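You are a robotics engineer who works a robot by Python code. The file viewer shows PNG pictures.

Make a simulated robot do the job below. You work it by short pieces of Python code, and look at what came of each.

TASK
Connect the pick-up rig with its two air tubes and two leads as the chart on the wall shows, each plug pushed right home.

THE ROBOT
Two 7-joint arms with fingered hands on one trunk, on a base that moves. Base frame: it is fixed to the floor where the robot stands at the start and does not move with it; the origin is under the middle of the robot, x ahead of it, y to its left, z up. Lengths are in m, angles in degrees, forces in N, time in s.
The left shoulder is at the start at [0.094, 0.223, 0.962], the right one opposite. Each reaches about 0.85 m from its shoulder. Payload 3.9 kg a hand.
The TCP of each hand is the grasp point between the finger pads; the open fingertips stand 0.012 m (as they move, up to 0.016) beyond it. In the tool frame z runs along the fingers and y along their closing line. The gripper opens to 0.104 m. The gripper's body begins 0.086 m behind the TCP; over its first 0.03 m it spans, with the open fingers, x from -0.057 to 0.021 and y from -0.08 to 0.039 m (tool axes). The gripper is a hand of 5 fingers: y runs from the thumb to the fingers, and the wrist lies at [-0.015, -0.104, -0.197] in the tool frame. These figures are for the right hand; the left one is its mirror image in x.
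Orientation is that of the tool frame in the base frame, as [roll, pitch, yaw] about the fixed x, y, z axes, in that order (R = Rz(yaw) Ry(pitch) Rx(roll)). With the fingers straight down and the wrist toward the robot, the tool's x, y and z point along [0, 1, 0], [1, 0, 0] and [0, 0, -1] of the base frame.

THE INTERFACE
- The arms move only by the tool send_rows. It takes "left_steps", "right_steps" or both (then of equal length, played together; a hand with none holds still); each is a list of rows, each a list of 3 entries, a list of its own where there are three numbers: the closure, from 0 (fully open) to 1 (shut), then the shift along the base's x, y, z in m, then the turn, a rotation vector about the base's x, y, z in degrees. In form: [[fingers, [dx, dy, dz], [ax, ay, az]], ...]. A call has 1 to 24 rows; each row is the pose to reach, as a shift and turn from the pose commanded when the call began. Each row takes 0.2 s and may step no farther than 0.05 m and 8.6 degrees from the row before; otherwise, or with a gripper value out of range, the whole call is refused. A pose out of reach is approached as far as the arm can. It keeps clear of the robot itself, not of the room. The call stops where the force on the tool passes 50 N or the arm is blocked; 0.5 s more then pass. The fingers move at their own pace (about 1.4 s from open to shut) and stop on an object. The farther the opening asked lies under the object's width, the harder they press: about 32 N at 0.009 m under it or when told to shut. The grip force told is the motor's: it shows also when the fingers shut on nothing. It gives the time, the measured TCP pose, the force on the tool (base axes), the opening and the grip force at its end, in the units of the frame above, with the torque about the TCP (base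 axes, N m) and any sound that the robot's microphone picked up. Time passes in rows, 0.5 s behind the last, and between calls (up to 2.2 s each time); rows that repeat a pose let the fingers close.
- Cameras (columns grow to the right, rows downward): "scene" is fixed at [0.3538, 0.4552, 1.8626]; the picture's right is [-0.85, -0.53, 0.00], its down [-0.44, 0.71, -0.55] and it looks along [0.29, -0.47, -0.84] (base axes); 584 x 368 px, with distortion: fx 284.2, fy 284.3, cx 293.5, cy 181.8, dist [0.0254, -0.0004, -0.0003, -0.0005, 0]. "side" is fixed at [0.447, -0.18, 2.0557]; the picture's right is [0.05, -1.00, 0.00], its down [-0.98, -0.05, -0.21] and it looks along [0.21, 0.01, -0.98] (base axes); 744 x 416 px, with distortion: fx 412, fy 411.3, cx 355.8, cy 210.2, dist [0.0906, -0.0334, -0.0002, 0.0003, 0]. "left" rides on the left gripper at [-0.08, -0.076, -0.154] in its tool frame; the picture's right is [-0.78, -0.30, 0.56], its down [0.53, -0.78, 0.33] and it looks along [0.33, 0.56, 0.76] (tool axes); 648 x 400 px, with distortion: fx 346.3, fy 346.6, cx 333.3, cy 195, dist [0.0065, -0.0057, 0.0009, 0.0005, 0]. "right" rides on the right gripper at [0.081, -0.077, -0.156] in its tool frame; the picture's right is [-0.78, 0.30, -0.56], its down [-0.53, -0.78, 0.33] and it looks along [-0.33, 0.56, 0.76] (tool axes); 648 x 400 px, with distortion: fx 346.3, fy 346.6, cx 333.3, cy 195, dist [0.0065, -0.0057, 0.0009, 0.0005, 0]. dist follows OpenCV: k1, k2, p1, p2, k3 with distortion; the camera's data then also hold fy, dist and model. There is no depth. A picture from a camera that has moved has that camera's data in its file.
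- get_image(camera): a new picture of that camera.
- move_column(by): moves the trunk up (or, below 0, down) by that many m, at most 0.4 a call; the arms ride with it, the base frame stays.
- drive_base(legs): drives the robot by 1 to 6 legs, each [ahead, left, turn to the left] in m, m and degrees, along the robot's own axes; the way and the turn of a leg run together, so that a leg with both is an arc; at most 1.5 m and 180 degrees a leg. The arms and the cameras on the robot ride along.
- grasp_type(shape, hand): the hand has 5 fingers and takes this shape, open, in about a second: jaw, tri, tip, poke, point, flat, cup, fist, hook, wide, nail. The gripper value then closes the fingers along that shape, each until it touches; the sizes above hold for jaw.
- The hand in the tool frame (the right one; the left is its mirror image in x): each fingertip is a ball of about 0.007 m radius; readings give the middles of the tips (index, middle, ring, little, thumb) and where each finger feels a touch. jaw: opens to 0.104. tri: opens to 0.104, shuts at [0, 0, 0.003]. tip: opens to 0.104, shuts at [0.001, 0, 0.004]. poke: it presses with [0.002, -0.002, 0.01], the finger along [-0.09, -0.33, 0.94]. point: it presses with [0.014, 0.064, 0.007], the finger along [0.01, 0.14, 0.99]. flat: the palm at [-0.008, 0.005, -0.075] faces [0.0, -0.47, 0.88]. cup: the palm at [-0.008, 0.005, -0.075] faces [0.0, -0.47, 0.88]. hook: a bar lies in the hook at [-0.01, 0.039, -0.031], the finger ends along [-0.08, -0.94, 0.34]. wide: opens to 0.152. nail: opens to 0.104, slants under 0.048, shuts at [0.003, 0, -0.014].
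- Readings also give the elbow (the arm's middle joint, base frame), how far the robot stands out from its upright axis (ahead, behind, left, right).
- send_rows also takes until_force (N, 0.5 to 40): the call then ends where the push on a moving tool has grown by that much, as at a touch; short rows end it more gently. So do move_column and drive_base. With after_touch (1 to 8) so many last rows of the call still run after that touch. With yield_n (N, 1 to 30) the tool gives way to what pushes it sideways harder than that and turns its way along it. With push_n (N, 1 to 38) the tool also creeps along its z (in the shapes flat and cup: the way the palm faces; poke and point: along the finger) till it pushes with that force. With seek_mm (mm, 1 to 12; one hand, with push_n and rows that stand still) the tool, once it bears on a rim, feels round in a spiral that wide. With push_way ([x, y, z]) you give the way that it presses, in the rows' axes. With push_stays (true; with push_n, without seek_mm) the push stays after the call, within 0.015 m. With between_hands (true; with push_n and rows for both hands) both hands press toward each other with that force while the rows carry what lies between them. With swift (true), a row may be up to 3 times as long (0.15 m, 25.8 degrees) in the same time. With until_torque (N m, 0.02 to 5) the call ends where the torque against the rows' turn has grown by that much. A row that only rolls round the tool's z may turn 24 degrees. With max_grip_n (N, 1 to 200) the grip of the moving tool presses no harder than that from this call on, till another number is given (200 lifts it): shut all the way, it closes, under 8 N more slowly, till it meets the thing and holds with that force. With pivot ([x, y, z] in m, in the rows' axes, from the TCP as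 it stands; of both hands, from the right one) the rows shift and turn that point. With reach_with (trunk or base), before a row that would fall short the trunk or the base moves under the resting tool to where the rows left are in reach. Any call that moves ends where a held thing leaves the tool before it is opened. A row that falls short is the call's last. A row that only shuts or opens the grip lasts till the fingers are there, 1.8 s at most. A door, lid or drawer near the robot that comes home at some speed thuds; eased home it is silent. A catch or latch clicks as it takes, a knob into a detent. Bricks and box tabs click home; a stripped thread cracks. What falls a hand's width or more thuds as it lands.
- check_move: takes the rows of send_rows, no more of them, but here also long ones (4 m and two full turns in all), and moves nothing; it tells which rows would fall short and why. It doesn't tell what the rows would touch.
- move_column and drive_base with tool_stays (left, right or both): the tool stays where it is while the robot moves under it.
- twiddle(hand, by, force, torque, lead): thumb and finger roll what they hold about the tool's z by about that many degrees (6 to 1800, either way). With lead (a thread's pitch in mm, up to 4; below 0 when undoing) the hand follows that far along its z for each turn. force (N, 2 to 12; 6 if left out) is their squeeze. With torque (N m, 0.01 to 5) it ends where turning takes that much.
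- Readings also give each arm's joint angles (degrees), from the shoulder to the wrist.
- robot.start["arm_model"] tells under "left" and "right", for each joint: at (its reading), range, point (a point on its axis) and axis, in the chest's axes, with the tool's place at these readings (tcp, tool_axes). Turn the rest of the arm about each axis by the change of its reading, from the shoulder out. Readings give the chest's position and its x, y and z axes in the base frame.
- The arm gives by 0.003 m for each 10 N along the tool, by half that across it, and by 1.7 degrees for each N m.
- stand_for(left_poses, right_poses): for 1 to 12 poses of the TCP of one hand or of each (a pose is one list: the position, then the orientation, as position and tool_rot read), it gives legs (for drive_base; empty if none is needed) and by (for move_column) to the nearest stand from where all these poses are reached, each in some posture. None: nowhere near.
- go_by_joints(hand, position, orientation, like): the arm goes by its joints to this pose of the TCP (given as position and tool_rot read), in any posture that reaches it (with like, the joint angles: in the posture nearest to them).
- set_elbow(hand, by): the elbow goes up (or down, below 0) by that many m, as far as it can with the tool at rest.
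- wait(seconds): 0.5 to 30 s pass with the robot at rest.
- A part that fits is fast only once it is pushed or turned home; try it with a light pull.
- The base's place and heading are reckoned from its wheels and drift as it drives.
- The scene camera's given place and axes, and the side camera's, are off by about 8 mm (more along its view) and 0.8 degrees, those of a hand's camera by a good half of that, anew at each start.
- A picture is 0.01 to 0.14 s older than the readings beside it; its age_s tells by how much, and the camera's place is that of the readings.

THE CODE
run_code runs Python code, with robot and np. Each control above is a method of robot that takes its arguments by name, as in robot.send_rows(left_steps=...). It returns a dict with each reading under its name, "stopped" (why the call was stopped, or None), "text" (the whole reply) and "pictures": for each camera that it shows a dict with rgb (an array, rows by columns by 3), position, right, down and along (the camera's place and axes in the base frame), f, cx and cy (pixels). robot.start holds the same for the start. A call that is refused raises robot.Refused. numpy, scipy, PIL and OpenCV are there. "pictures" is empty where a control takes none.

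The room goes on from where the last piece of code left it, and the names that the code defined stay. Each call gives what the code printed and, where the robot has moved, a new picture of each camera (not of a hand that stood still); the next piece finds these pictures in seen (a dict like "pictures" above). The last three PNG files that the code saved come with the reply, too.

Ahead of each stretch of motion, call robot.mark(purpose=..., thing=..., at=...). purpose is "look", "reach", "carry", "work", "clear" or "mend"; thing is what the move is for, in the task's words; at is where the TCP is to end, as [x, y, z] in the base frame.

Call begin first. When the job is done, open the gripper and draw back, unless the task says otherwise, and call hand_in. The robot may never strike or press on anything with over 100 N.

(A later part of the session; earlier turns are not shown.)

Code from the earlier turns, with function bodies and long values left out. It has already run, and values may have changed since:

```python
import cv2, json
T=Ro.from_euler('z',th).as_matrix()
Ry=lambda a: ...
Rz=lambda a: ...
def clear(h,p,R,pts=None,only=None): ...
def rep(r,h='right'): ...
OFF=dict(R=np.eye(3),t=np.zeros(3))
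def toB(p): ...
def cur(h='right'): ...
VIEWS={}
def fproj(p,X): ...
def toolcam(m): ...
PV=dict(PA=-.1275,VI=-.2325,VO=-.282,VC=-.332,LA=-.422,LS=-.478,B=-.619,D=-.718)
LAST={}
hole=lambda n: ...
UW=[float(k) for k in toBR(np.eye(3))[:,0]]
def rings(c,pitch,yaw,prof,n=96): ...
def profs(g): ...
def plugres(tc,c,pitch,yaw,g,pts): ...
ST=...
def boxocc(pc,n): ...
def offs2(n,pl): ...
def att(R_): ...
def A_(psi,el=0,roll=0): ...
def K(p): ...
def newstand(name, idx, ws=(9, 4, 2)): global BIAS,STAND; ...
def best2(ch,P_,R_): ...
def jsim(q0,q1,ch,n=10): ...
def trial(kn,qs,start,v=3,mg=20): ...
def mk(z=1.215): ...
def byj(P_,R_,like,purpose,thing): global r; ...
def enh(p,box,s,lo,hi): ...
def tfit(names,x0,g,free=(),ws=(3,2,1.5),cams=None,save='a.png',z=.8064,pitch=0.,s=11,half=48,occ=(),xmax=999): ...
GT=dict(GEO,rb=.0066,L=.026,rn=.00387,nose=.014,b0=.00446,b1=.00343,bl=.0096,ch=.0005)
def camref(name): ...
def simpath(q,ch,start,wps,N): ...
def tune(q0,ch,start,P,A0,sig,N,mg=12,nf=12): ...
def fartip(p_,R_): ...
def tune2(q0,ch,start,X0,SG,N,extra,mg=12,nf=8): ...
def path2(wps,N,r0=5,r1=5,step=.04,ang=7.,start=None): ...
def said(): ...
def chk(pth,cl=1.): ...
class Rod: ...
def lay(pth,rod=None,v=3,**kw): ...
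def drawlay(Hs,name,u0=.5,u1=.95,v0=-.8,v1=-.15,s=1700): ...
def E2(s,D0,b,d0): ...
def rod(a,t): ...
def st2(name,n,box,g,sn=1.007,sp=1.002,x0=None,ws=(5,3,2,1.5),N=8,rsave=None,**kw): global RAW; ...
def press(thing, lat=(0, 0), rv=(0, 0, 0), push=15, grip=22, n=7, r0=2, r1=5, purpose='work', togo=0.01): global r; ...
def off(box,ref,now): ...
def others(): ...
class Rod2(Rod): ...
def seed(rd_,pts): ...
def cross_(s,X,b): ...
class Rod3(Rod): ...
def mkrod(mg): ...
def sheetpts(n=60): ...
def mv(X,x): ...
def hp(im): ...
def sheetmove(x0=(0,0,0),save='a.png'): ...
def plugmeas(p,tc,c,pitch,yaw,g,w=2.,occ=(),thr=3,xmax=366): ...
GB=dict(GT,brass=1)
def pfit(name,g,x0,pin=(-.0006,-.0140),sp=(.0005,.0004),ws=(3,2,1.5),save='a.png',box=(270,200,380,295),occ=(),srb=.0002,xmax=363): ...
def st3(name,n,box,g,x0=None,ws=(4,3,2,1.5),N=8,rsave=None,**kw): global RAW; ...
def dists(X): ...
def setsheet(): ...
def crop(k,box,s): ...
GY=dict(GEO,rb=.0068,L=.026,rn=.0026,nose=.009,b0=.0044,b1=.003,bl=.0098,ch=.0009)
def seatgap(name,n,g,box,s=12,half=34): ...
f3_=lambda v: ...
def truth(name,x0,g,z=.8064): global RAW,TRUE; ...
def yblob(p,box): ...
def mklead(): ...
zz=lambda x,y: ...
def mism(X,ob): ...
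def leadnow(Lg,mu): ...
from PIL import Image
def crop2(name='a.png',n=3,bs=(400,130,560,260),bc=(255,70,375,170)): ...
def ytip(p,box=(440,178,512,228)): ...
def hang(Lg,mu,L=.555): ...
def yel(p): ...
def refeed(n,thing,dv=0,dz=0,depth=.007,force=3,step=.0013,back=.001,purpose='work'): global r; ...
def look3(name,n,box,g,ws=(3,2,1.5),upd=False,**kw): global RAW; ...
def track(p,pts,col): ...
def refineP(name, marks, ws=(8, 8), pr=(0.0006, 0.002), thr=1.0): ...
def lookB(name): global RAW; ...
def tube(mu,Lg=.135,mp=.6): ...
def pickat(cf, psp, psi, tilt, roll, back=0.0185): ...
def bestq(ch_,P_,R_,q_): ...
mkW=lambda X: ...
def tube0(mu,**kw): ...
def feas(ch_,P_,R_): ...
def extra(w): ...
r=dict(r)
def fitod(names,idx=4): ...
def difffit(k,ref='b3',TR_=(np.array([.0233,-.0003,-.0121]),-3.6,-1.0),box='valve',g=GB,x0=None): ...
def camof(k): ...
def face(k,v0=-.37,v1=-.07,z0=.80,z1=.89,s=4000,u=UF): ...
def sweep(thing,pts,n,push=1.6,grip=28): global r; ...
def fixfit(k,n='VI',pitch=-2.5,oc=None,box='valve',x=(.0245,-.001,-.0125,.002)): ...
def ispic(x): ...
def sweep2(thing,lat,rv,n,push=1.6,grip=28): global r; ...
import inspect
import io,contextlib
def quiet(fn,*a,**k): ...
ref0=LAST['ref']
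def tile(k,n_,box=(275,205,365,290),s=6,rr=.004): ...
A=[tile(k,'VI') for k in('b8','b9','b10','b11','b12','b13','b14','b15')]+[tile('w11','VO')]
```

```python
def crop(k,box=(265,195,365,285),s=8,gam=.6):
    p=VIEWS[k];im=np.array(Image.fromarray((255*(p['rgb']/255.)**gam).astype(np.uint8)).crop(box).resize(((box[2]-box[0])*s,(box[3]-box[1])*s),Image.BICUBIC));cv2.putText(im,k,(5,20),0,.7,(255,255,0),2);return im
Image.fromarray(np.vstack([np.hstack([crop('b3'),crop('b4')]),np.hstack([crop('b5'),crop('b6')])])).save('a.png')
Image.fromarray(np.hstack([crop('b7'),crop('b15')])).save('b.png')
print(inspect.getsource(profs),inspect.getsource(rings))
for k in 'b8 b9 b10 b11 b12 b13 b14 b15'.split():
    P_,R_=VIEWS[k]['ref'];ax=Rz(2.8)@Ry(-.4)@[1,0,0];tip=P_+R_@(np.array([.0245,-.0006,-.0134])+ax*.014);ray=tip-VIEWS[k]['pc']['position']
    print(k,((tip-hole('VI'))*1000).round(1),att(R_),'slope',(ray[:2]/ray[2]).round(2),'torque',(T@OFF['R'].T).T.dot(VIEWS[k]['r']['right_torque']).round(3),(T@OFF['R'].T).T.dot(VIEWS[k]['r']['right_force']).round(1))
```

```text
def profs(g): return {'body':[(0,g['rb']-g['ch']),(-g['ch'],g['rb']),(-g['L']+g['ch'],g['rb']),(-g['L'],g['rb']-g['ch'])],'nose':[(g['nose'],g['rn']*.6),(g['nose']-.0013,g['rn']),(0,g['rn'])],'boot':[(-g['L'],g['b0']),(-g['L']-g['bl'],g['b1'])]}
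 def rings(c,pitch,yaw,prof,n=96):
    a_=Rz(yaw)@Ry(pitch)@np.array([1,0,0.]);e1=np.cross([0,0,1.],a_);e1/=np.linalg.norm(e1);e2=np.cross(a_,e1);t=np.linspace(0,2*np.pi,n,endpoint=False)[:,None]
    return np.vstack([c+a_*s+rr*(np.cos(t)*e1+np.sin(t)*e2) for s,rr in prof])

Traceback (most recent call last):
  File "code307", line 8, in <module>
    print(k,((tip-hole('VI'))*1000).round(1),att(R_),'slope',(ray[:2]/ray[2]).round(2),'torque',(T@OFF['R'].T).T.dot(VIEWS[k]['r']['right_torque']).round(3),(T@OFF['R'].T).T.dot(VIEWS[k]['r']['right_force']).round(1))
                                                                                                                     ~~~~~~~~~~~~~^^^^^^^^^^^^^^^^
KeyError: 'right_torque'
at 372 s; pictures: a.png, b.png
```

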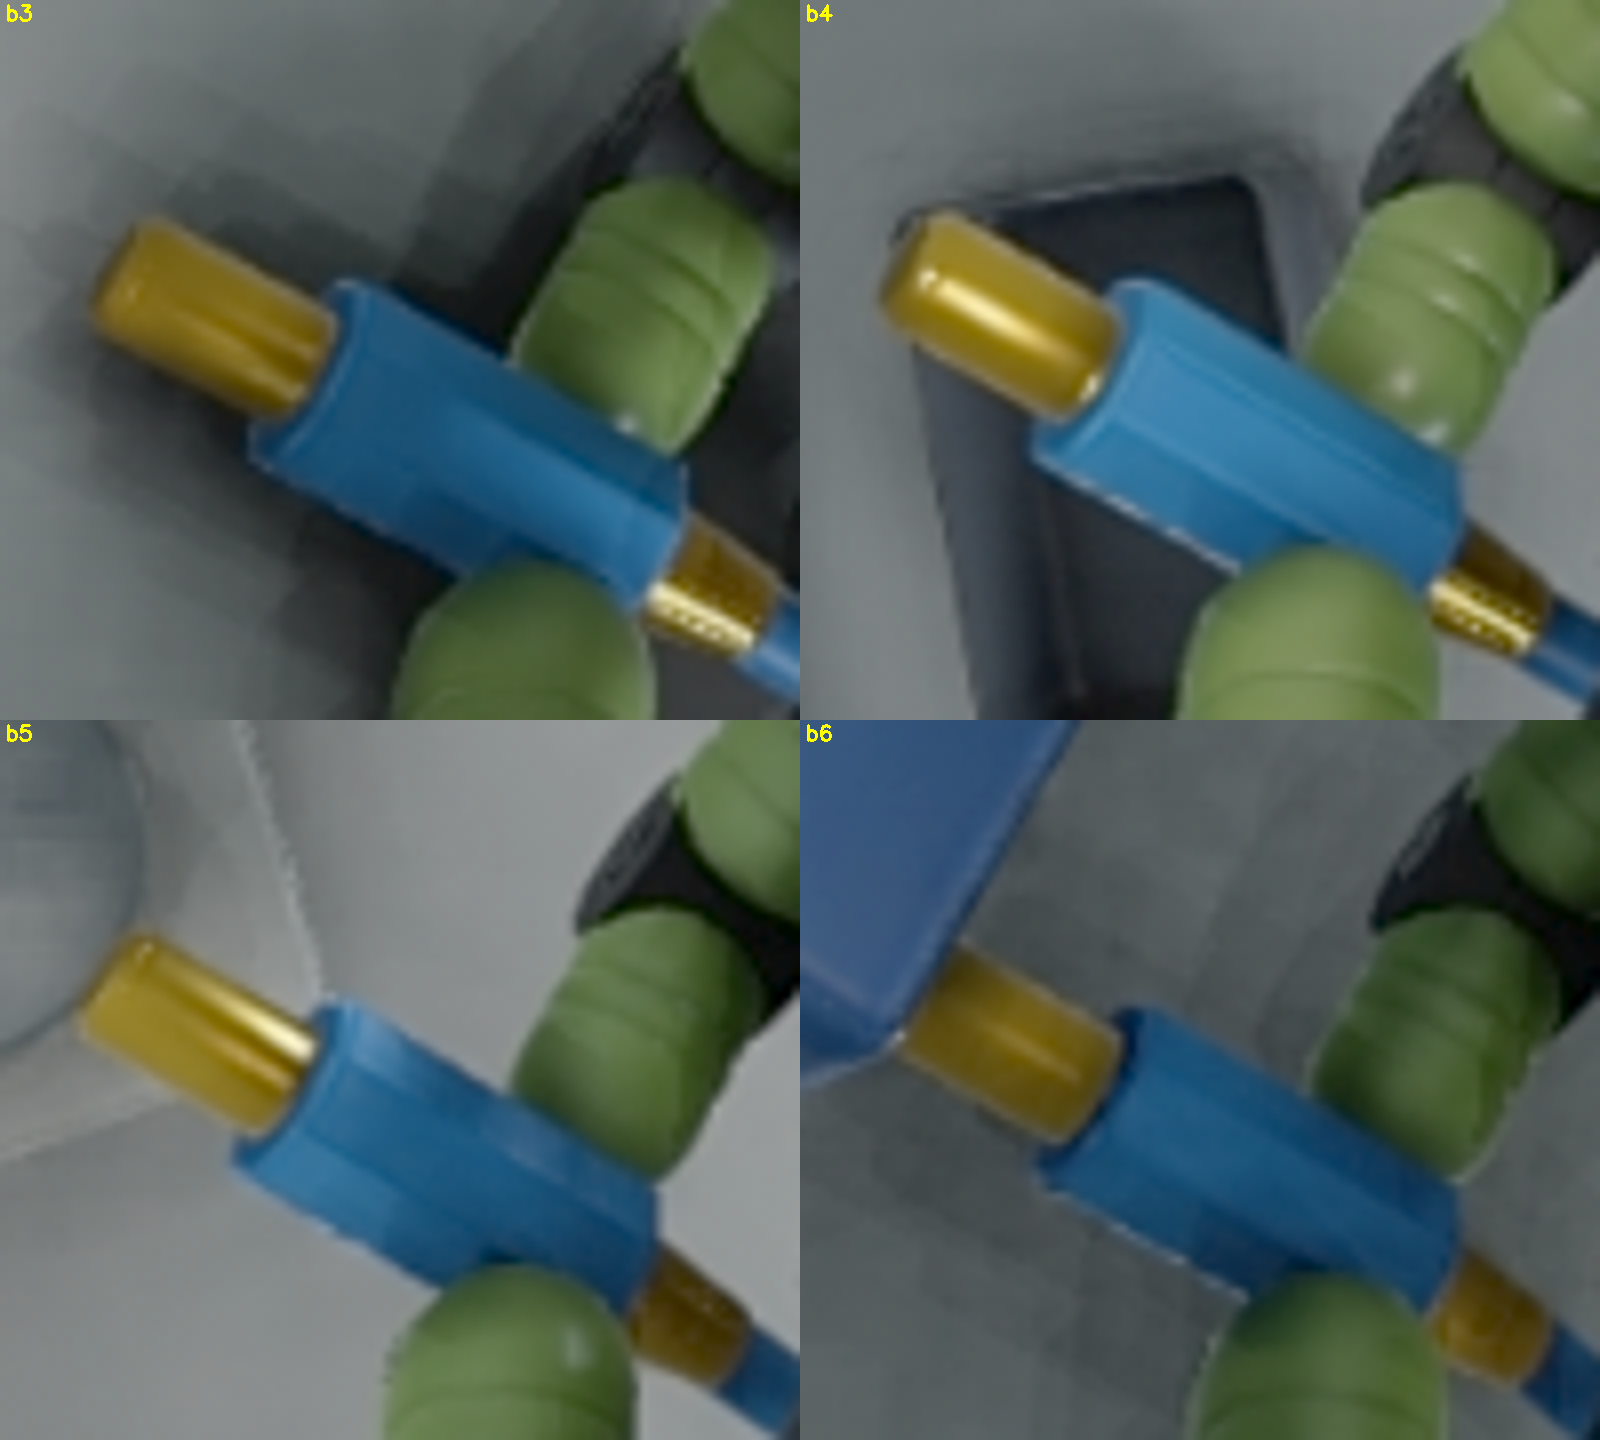

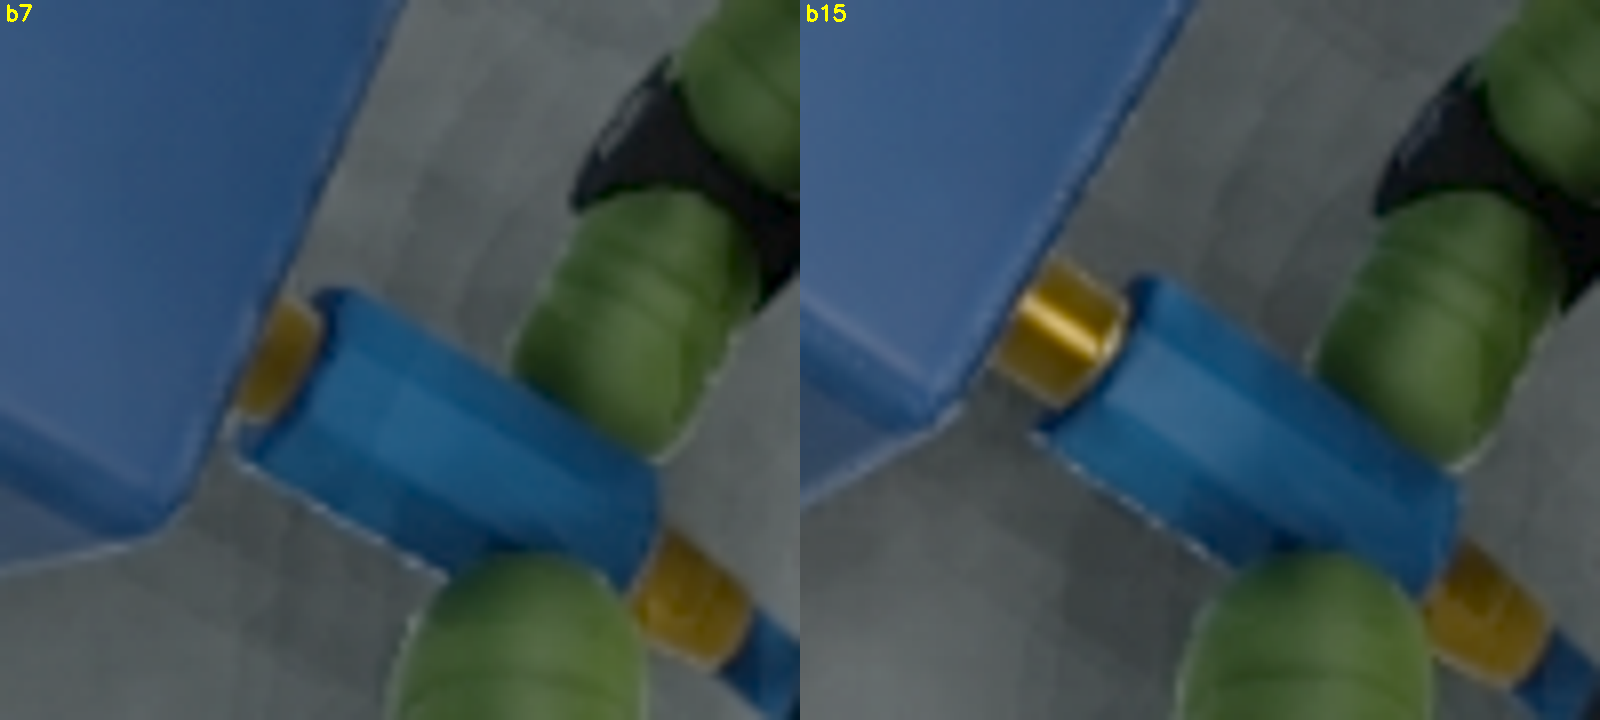

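```python
print([k for k in VIEWS['b9']['r'] if 'right' in k])
for k in 'b8 b9 b10 b11 b12 b13 b14 b15'.split():
    P_,R_=VIEWS[k]['ref'];ax=Rz(2.8)@Ry(-.4)@[1,0,0];tip=P_+R_@(np.array([.0245,-.0006,-.0134])+ax*.014);ray=tip-VIEWS[k]['pc']['position']
    print(k,((tip-hole('VI'))*1000).round(1),att(R_),'slope',(ray[:2]/ray[2]).round(2),(T@OFF['R'].T).T.dot(VIEWS[k]['r']['right_force']).round(1),[x for x in VIEWS[k]['r']['text'].split('\n') if 'orque' in x])
ims=[]
for k in('b15','b11'):
    for n_,g_ in(('VC',GY),('VO',GT)):
        try: ims.append(seatgap(k,n_,g_,'valve',s=10))
        except Exception as e:print(k,n_,e)
Image.fromarray(np.vstack([np.hstack(ims[:2]),np.hstack(ims[2:])])).save('a.png')
```

```text
['right_position', 'right_tool_rot', 'right_force', 'right_mean force', 'right_ft_torque', 'right_grip_width', 'right_finger_force', 'right_shape', 'right_fingertips', 'right_touch', 'right_joint angles', 'right_elbow', "right joints allow a turn about the tool's z of"]
b8 [ 1.4 -2.2  0. ] [-2, 0, 6] slope [0.29 0.37] [-2.5 -0.3 -1. ] ['left_ft_torque: [0.0, 0.01, -0.01]', 'right_ft_torque: [0.02, -0.02, -0.01]']
b9 [ 1.4 -2.2 -1.2] [-2, -1, 6] slope [0.3  0.37] [-5.1 -0.7  0.1] ['left_ft_torque: [-0.01, -0.02, 0.0]', 'right_ft_torque: [0.02, -0.11, -0.05]']
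b10 [ 1.5 -1.1 -0.1] [0, 2, 6] slope [0.23 0.37] [-3.2 -0.3 -0.1] ['left_ft_torque: [0.01, 0.0, 0.0]', 'right_ft_torque: [0.02, -0.05, -0.04]']
b11 [-4.8 -1.2  2.1] [0, 2, 6] slope [0.23 0.37] [ 1.   0.2 -0.3] ['left_ft_torque: [0.0, -0.03, 0.01]', 'right_ft_torque: [0.01, -0.01, -0.04]']
b12 [ 0.9 -1.7  2.2] [0, 3, 6] slope [0.23 0.37] [-2.   0.   0.4] ['left_ft_torque: [0.0, 0.02, 0.02]', 'right_ft_torque: [-0.04, -0.01, -0.04]']
b13 [0.9 0.6 2.4] [3, 2, 6] slope [0.21 0.38] [-2.2 -1.2  0.1] ['left_ft_torque: [-0.02, 0.04, -0.02]', 'right_ft_torque: [0.04, -0.04, -0.03]']
b14 [0.7 0.4 0.4] [3, 3, 6] slope [0.2  0.39] [-1.4  0.4  0.6] ['left_ft_torque: [-0.03, 0.03, 0.0]', 'right_ft_torque: [0.03, -0.04, 0.0]']
b15 [0.6 1.7 3.5] [5, 6, 6] slope [0.13 0.39] [-1.  -0.   0.7] ['left_ft_torque: [0.04, 0.02, -0.01]', 'right_ft_torque: [-0.02, 0.01, -0.01]']
b15 VC front stands 1.1 mm off the face, side -0.6 mm, yaw 0.8
b15 VO front stands 1.1 mm off the face, side 0.4 mm, yaw 1.0
b11 VC front stands 0.4 mm off the face, side 0.1 mm, yaw 0.3
b11 VO front stands 0.7 mm off the face, side 0.3 mm, yaw -0.1
at 372 s; pictures: a.png
```

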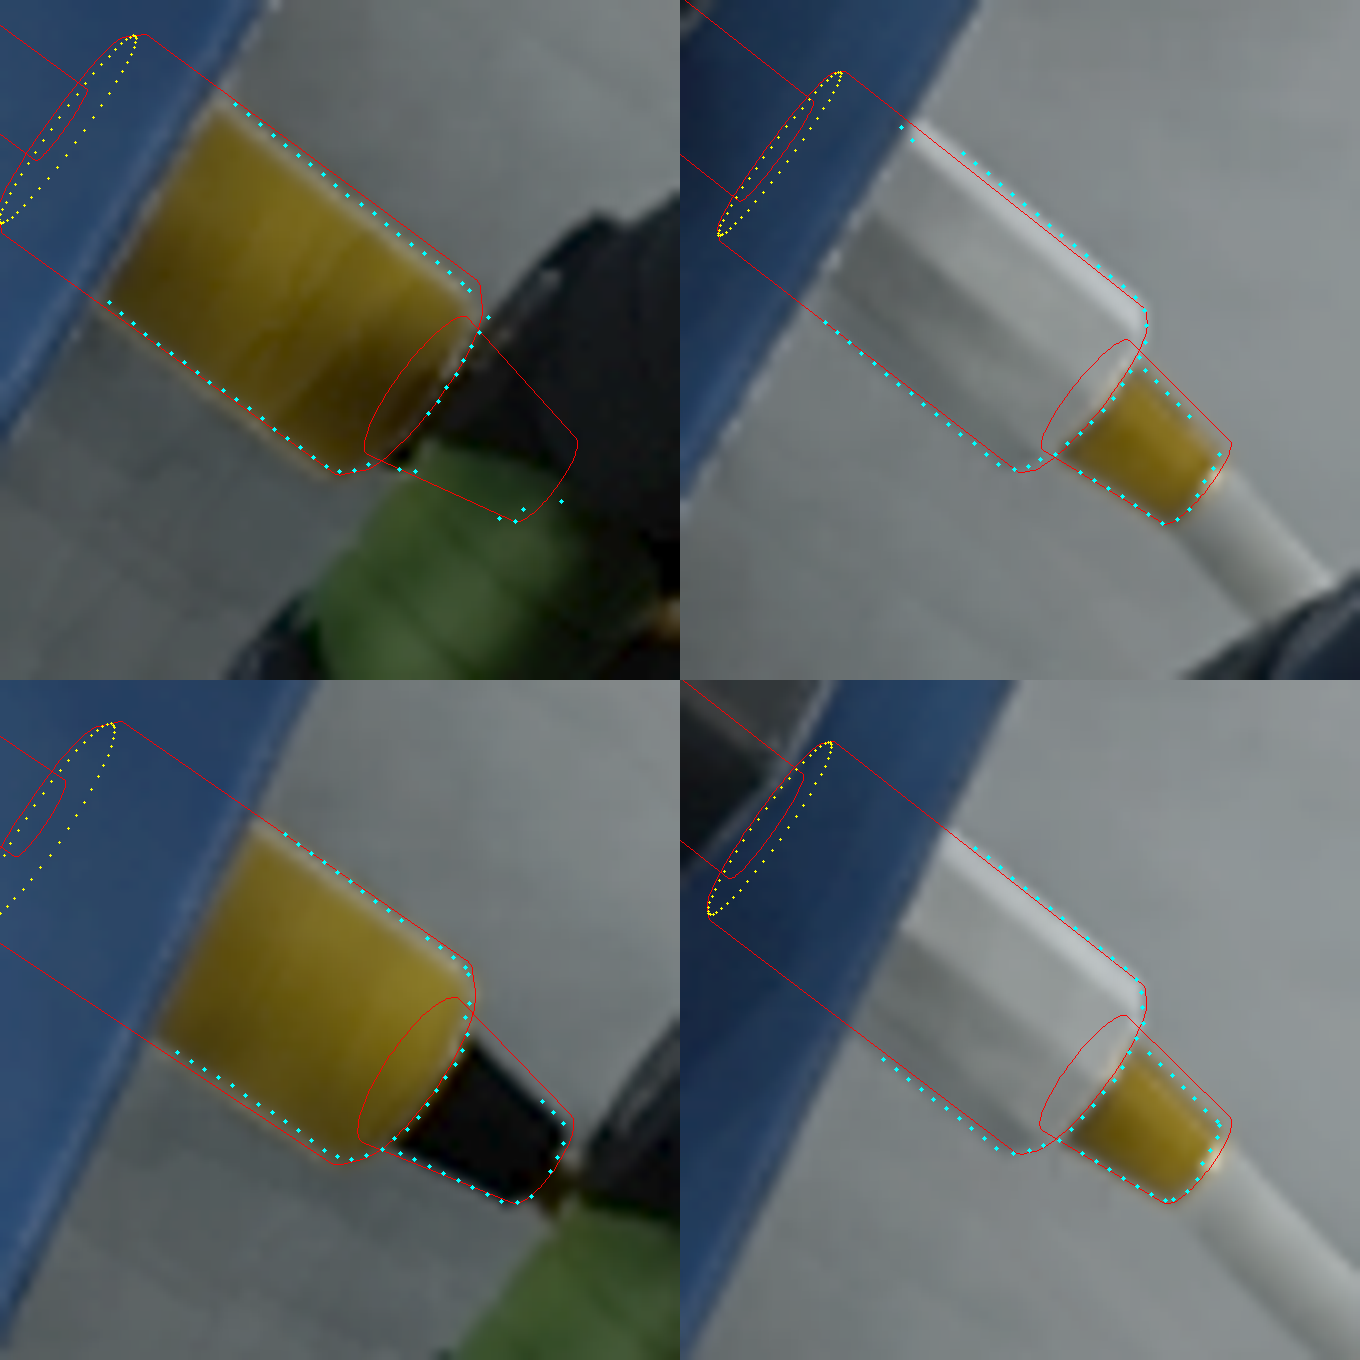

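```python
for k in 'b7 b8 b9 b10 b11 b12 b13 b14 b15'.split():
    o=quiet(difffit,k);LAST['ref']=VIEWS[k]['ref'];print(k,(o['c']*1000).round(1),round(o['pitch'],1),round(o['yaw'],1),end='');offs2('VI',o)
for k in('b3','b4','b5'):pfit(k,GB,np.r_[.0245,-.001,-.013,-2,0],pin=(-.0006,-.0138),ws=(4,3,2,1.5),save=None)
LAST['ref']=VIEWS['b15']['ref']
print(VIEWS['b3']['r']['right_position'],VIEWS['b3']['r']['right_force'],VIEWS['b3']['r']['right_fingertips'],VIEWS['b15']['r']['right_fingertips'])
```

```text
b7 [ 24.3  -0.9 -12.6] -1.4 -0.5   nose-hole mm [-5.1 -2.  -2.3] pinch [-40.4  -1.7  -0.9] plug up -2.2 left -0.6
b8 [ 24.1  -0.5 -11.2] -5.0 0.7   nose-hole mm [ 0.9 -1.4 -3.2] pinch [-33.9  -0.2   0.1] plug up -5.5 left -2.0
b9 [ 24.   -0.5 -11.5] -4.3 0.6   nose-hole mm [ 0.8 -1.5 -4. ] pinch [-34.   -0.2  -1. ] plug up -4.9 left -2.0
b10 [ 23.8  -0.1 -10.7] -6.3 1.9   nose-hole mm [ 0.9 -0.9 -4.3] pinch [-33.8  -0.   -1.8] plug up -4.0 left -1.3
b11 [ 23.7  -1.2 -11.8] -3.5 -0.8   nose-hole mm [-5.5  0.5 -0.1] pinch [-40.2  -0.1   0.5] plug up -1.0 left 0.9
b12 [24.4  0.7 -9.9] -8.3 5.2   nose-hole mm [ 0.9 -2.9 -3.5] pinch [-34.2  -0.1   0.4] plug up -6.3 left -4.5
b13 [ 24.1   0.1 -12. ] -2.4 3.4   nose-hole mm [ 0.5 -0.   0.4] pinch [-34.5  -0.    0.6] plug up -0.3 left 0.0
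b14 [ 24.1   0.2 -12.2] -2.1 3.4   nose-hole mm [ 0.4 -0.4 -1.3] pinch [-34.7  -0.6  -1.4] plug up 0.1 left 0.3
b15 [ 24.1   0.1 -12. ] -2.6 3.5   nose-hole mm [0.4 1.  1.5] pinch [-34.6  -0.2  -0.5] plug up 3.2 left 1.9
b3 c [ 0.0236 -0.0009 -0.0133] pitch -1.7(0.9) yaw -1.8 rb 0.00664 at pinch [ 0.0033 -0.0002 -0.0139] tip [ 0.0376 -0.0013 -0.0128] rms 0.24
b4 c [ 0.0249 -0.0017 -0.0142] pitch 1.4(0.8) yaw -2.2 rb 0.00669 at pinch [ 0.0033 -0.0009 -0.0136] tip [ 0.0389 -0.0023 -0.0145] rms 0.21
b5 c [ 0.0248 -0.0011 -0.0133] pitch -0.6(0.9) yaw -0.3 rb 0.00646 at pinch [ 0.0033 -0.001  -0.0135] tip [ 0.0388 -0.0012 -0.0132] rms 0.28
[0.502, 0.3745, 0.7935] [0.0, -0.2, 3.0] [[0.0034, 0.0101, -0.0142], [-0.0079, -0.0031, -0.0587], [-0.0247, -0.0054, -0.0643], [-0.0367, -0.006, -0.07], [0.0027, -0.0127, -0.0165]] [[0.004, 0.0094, -0.0142], [-0.0089, -0.0033, -0.0587], [-0.0244, -0.0051, -0.0641], [-0.0367, -0.006, -0.07], [0.0041, -0.0129, -0.0153]]
at 372 s; pictures: none, as the robot has not moved
```

```python
def seek(thing,mm=4,push=2.2,grip=28):
    global r
    M=T@OFF['R'].T;p0=cur()[0];robot.mark(purpose='work',thing=thing,at=[float(x) for x in toB(p0+[.004,0,-.001]).round(4)])
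    r=robot.send_rows(right_steps=[[1.,[0,0,0],[0,0,0]]]*2,push_n=push,push_way=UW,seek_mm=mm,max_grip_n=grip);rep(r);print('   F table',(M.T@r['right_force']).round(1),'moved',((cur()[0]-p0)*1000).round(1));said()
seek('blue tube')
look3('b16','VI','valve',GB)
o=difffit('b16');offs2('VI',o)
```

```text
t 390.0 stopped None | pos [0.7884, -0.1799, 0.8265] T [ 0.7751 -0.2305  0.8265] rot [-174.6, -6.3, 9.1] F [-0.5, 1.2, 1.8] w 0.0063 28.1 q [46.2, 102.3, -122.7, 124.5, -137.3, 60.1, 23.6] el [0.8156, -0.2072, 1.3001] chest [0.293, -0.0518, 1.2722]
    left_mean force : [0.0, 0.04, 0.01]
    right_mean force : [-1.55, -0.55, -0.12]
    right_touch : [[0.0029, 0.0049, -0.0118], None, None, None, [0.0025, -0.0081, -0.0145]]
    right joints allow a turn about the tool's z of : [190.0, -20.0]
    the right tool went since the first touch : [0.0012, -0.0017, 0.001]
   F table [-0.4  1.2  1.8] moved [ 3.1 -3.   1.5]
    ['the right tool went since the first touch: [0.0012, -0.0017, 0.001]']
b16 TCP [ 0.7752 -0.2345  0.8275] vs readings [-0.8  0.6  1. ] sd [0.1 0.1 0.2] rot [-0.03 -0.09  0.11] [('p001', 18, -0.0), ('v010', 13, 0.4), ('v101', 32, 0.4), ('v111', 16, 0.2), ('v201', 20, 0.6), ('v211', 20, -0.1)] {}
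b16 c [ 0.0246 -0.0024 -0.0139] pitch 0.6(0.9) yaw -2.0 rb 0.00657 at pinch [ 0.0033 -0.0016 -0.0136] tip [ 0.0386 -0.0029 -0.014 ] rms 0.37
   nose-hole mm [4.4 2.8 6.4] pinch [-30.7  -1.7   2. ] plug up 7.2 left 7.2
   nose-hole mm [ 4.8 -0.7  4.1] pinch [-30.6  -2.    1.6] plug up 4.1 left 2.1
b3 c [ 0.0236 -0.0009 -0.0134] pitch -1.5(0.8) yaw -1.7 rb 0.00665 at pinch [ 0.0033 -0.0003 -0.0139] tip [ 0.0376 -0.0013 -0.013 ] rms 0.21
b16 c [ 0.0245 -0.0023 -0.0136] pitch 0.4(0.9) yaw -1.9 rb 0.00658 at pinch [ 0.0033 -0.0016 -0.0135] tip [ 0.0385 -0.0027 -0.0137] rms 0.36
   diff [ 0.0242 -0.0017 -0.0124] -1.7 -1.2
   nose-hole mm [4.3 2.1 4.3] pinch [-30.6  -2.    1.3] plug up 4.8 left 6.6
at 390 s; pictures: scene, right, side, a.png
```

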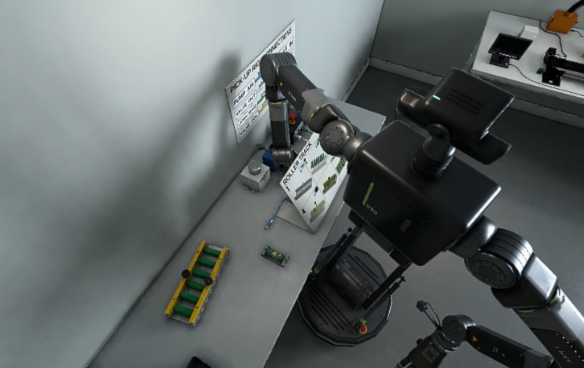

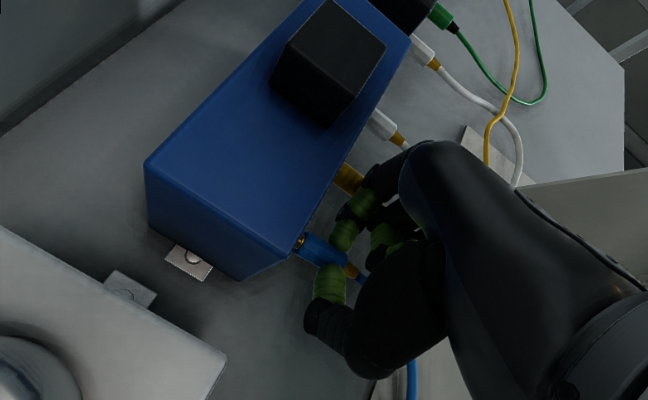

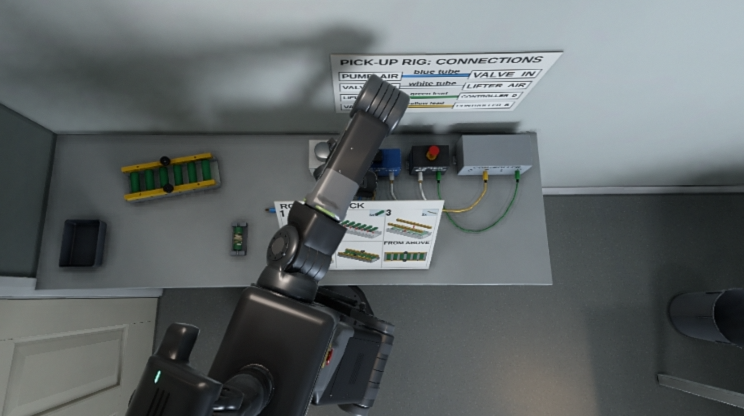

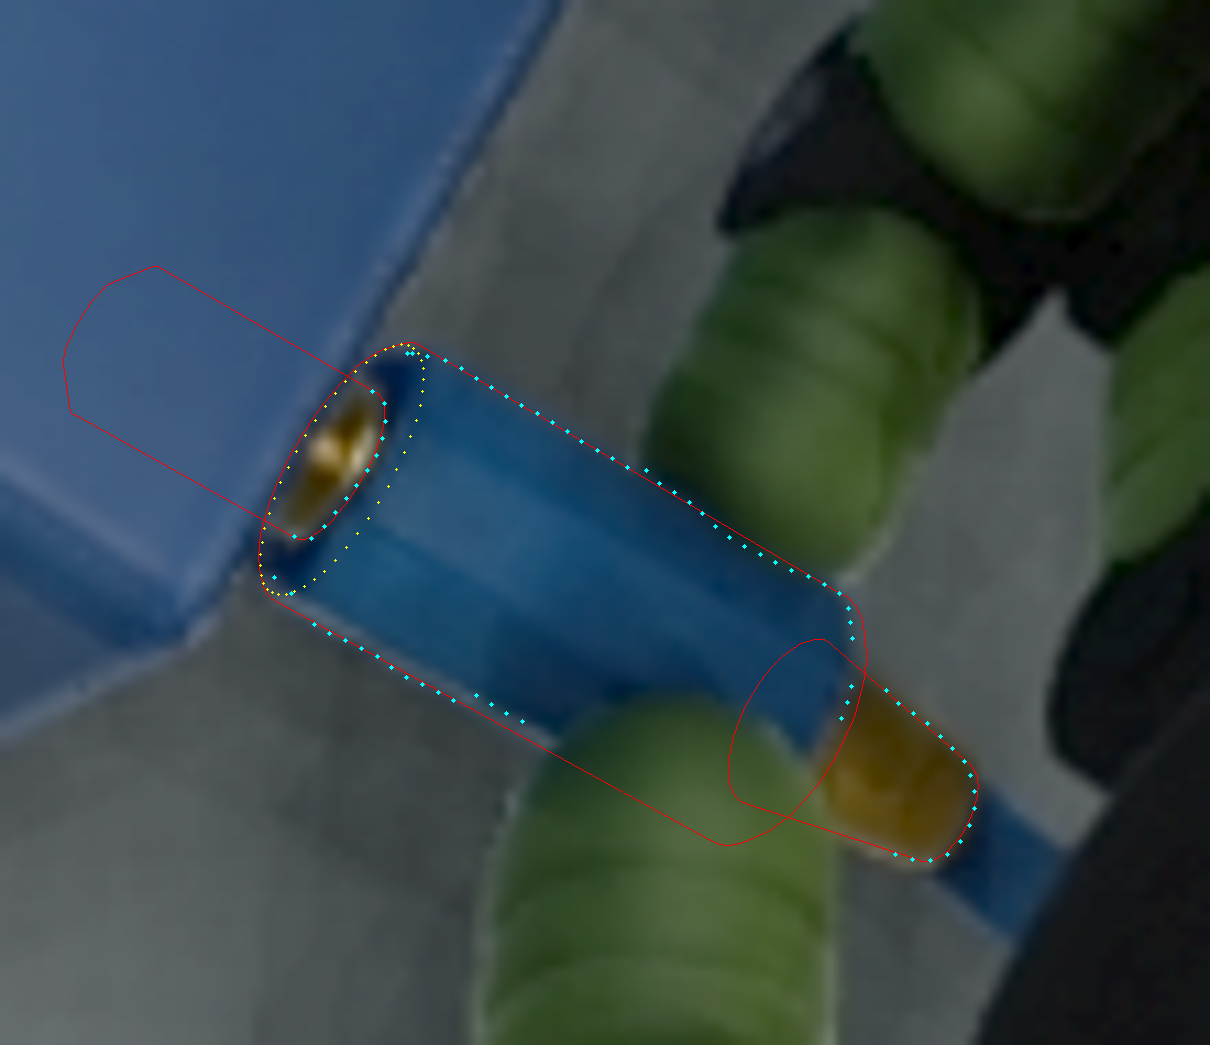

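```python
P_,R_=LAST['ref'];print(clear('right',P_+[.011,.0018,-.0014],R_))
press('blue tube',lat=(.0018,-.0014),push=20,grip=29,n=10)
look3('b17','VI','valve',GB)
```

```text
(0.003, 'hand', 'valve')
   end clearance (0.004, 'hand', 'valve') [5, 6, 5]
t 392.1 stopped None | pos [0.7955, -0.1783, 0.826] T [ 0.7823 -0.2293  0.826 ] rot [-174.5, -6.1, 8.7] F [-19.8, -2.7, 2.1] w 0.0059 29.1 q [46.3, 102.6, -121.3, 122.8, -134.7, 59.5, 20.7] el [0.816, -0.2084, 1.3067] chest [0.2877, -0.0529, 1.2728]
    left_mean force : [0.0, -0.29, 0.06]
    right_mean force : [-15.92, -2.2, 1.22]
    right_touch : [[0.0029, 0.0059, -0.0125], None, None, None, [-0.0004, -0.007, -0.0137]]
    right joints allow a turn about the tool's z of : [200.0, -30.0]
   F table [-19.9  -1.3   2.1] moved [ 7.2  1.1 -0.5]
    []
b17 TCP [ 0.7817 -0.2337  0.827 ] vs readings [-1.   0.5  0.7] sd [0.1 0.1 0.3] rot [-0.11 -0.04  0.05] [('p001', 19, -0.1), ('v010', 13, 0.7), ('v101', 5, 0.2), ('v111', 18, 0.2), ('v201', 19, 0.7), ('v211', 20, 0.2)] {}
b17 c [ 0.022  -0.0007 -0.0119] pitch -5.7(2.0) yaw 1.2 rb 0.00639 at pinch [ 0.0033 -0.0011 -0.0138] tip [ 0.0359 -0.0004 -0.0105] rms 0.30
   nose-hole mm [9.  1.  1.8] pinch [-23.9  -1.4   1.6] plug up 0.3 left 4.2
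   nose-hole mm [11.5 -0.1  3.4] pinch [-23.9  -1.1   1.1] plug up 3.8 left 1.6
at 392 s; pictures: scene, right, side, a.png
```

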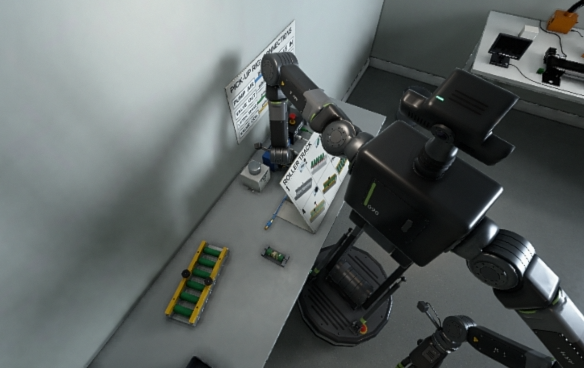

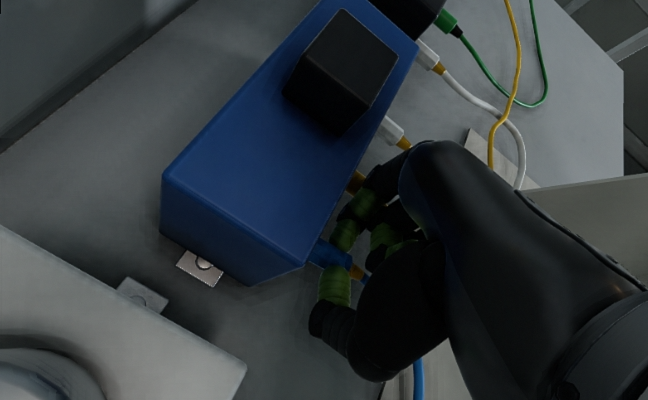

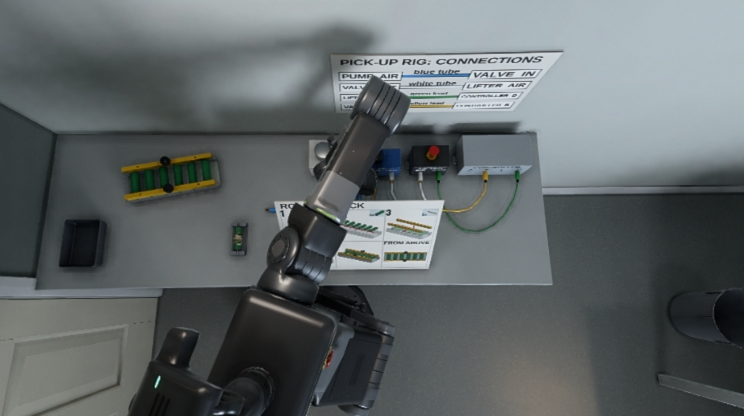

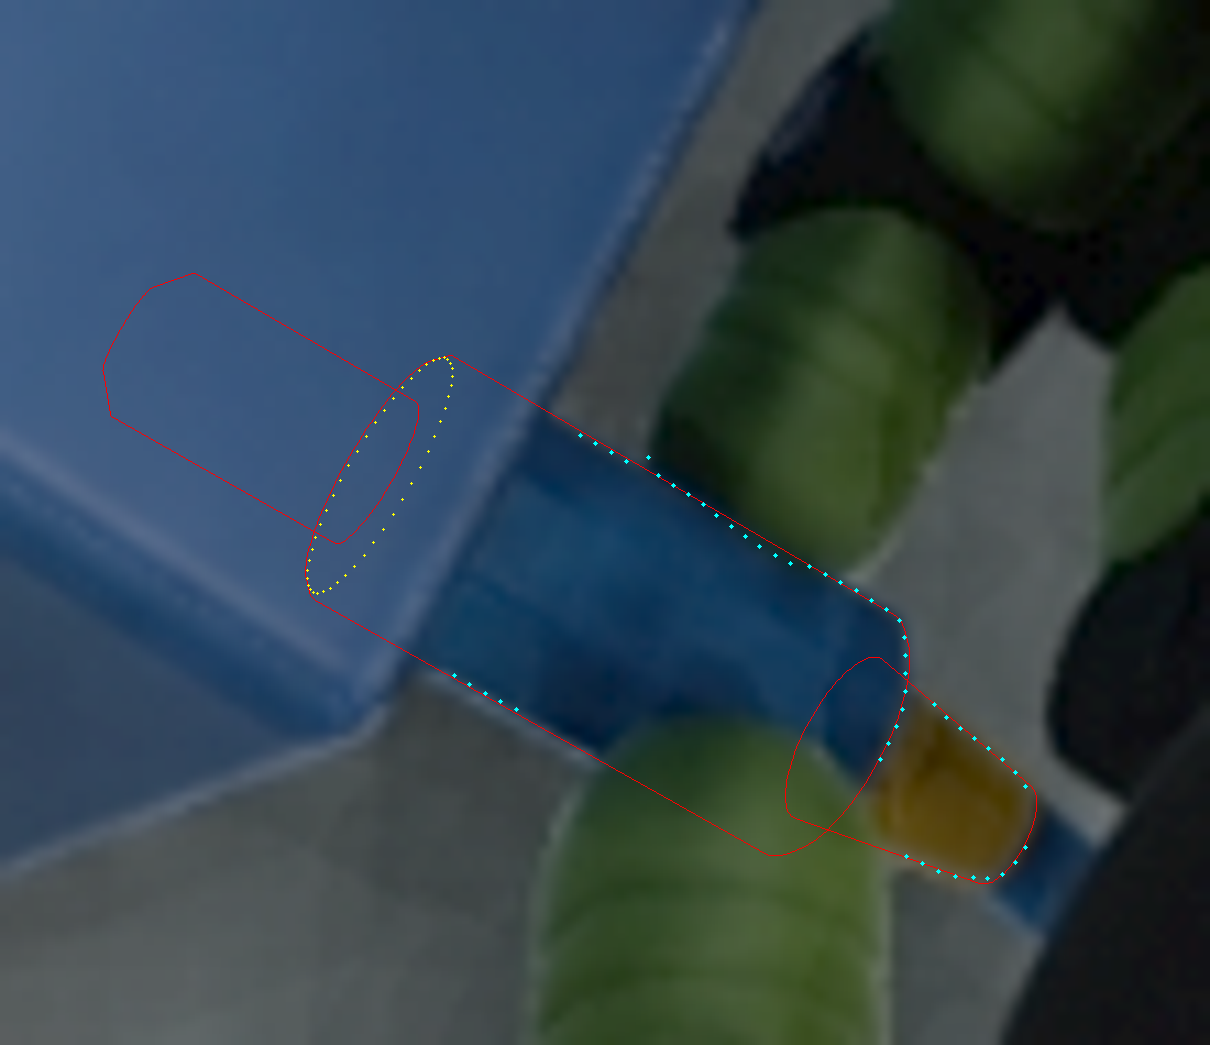

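```python
press('blue tube',lat=(.0011,-.0014),rv=(0,0,-3),push=21,grip=30,n=10,r0=0,r1=4,togo=.005)
look3('b18','VI','valve',GB)
```

```text
end clearance (0.004, 'hand', 'valve') [2, 6, 5]
t 394.4 stopped None | pos [0.7961, -0.1782, 0.8261] T [ 0.7829 -0.2293  0.8261] rot [-174.3, -6.1, 5.8] F [-20.9, -2.9, 4.9] w 0.006 29.8 q [46.6, 102.6, -120.8, 121.8, -131.9, 58.8, 21.0] el [0.8189, -0.207, 1.3036] chest [0.2874, -0.053, 1.2737]
    left_mean force : [-0.02, 0.24, 0.01]
    right_mean force : [-20.38, -3.51, 3.79]
    right_touch : [[0.0033, 0.0063, -0.0129], None, None, None, [-0.0016, -0.0065, -0.0144]]
    right joints allow a turn about the tool's z of : [200.0, -30.0]
   F table [-21.   -1.5   4.9] moved [0.6 0.1 0.1]
    []
b18 TCP [ 0.7831 -0.2329  0.8261] vs readings [-0.5  1.  -0. ] sd [0.1 0.1 0.3] rot [-0.09  0.03  0.06] [('p001', 19, -0.1), ('v010', 12, 0.6), ('v111', 20, 0.2), ('v201', 18, 0.6), ('v211', 20, 0.5)] {}
b18 c [ 0.0212 -0.0007 -0.0114] pitch -8.0(4.3) yaw 0.0 rb 0.00655 at pinch [ 0.0033 -0.0008 -0.0139] tip [ 0.0351 -0.0007 -0.0095] rms 0.26
   nose-hole mm [ 9.7  0.5 -0.2] pinch [-22.5  -1.    0.8] plug up -1.9 left 2.7
   nose-hole mm [12.8 -1.2  2.5] pinch [-22.6  -0.4   0.2] plug up 3.7 left -1.2
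at 394 s; pictures: scene, side, a.png
```

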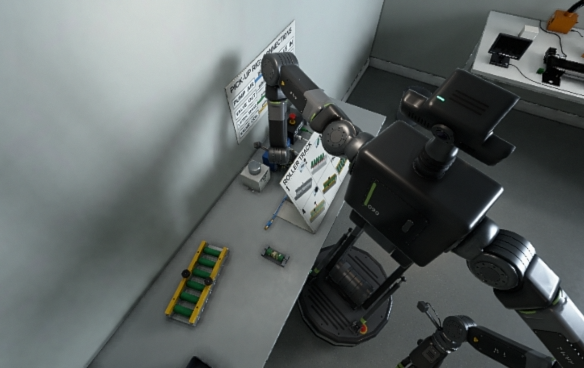

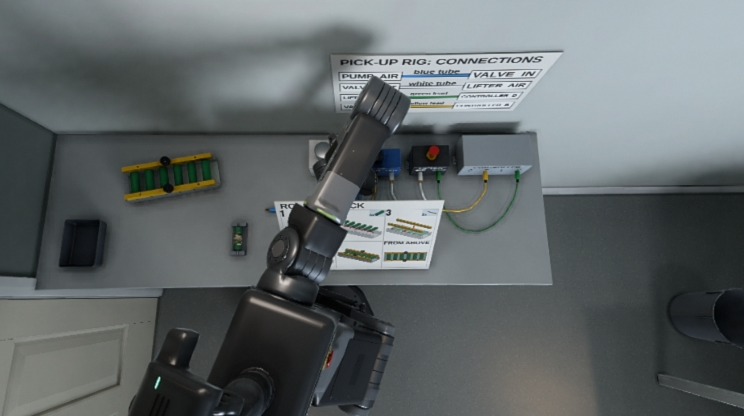

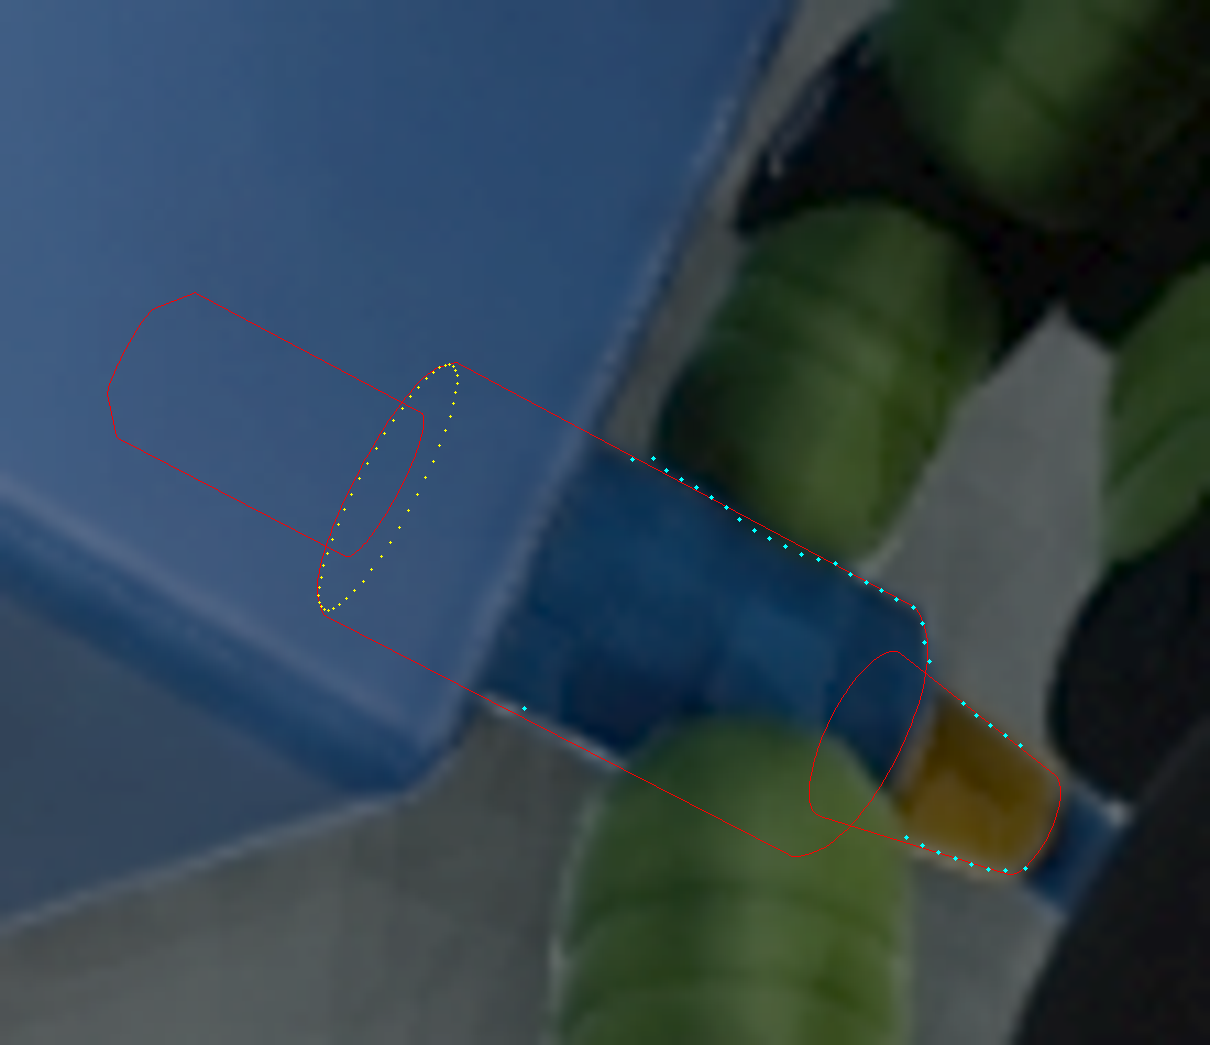

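```python
press('blue tube',lat=(-.0006,.0023),rv=(0,0,0),push=21,grip=30,n=10,togo=.004)
look3('b19','VI','valve',GB)
```

```text
end clearance (0.004, 'hand', 'valve') [2, 6, 6]
t 396.7 stopped None | pos [0.799, -0.1777, 0.8269] T [ 0.7859 -0.2289  0.8269] rot [-174.2, -6.0, 5.8] F [-20.5, -2.2, -0.6] w 0.0058 29.9 q [46.5, 103.1, -120.3, 121.9, -131.5, 58.8, 20.2] el [0.816, -0.2093, 1.3056] chest [0.2885, -0.0513, 1.2722]
    left_mean force : [0.13, 0.05, 0.17]
    right_mean force : [-19.82, -2.77, 0.05]
    right_touch : [[0.0036, 0.0065, -0.0113], None, None, None, [-0.0005, -0.0074, -0.0137]]
    right joints allow a turn about the tool's z of : [200.0, -30.0]
   F table [-20.6  -0.8  -0.6] moved [2.9 0.3 0.8]
    []
b19 TCP [ 0.7851 -0.2327  0.8274] vs readings [-1.   1.   0.3] sd [0.1 0.1 0.3] rot [-0.11 -0.    0.09] [('p001', 20, -0.1), ('v010', 12, 0.4), ('v111', 29, 0.2), ('v201', 18, 0.6), ('v211', 20, 0.4)] {}
b19 c [ 0.0244 -0.0003 -0.0099] pitch -10.6(5.4) yaw 2.0 rb 0.00660 at pinch [ 0.0033 -0.0011 -0.0139] tip [ 0.0382  0.0001 -0.0074] rms 0.37
   nose-hole mm [15.   0.1 -0.8] pinch [-20.3  -0.6   2.1] plug up -4.7 left 1.1
   nose-hole mm [14.9 -1.1  3.8] pinch [-20.5  -0.3   1.5] plug up 3.7 left -1.2
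at 397 s; pictures: scene, side, a.png
```

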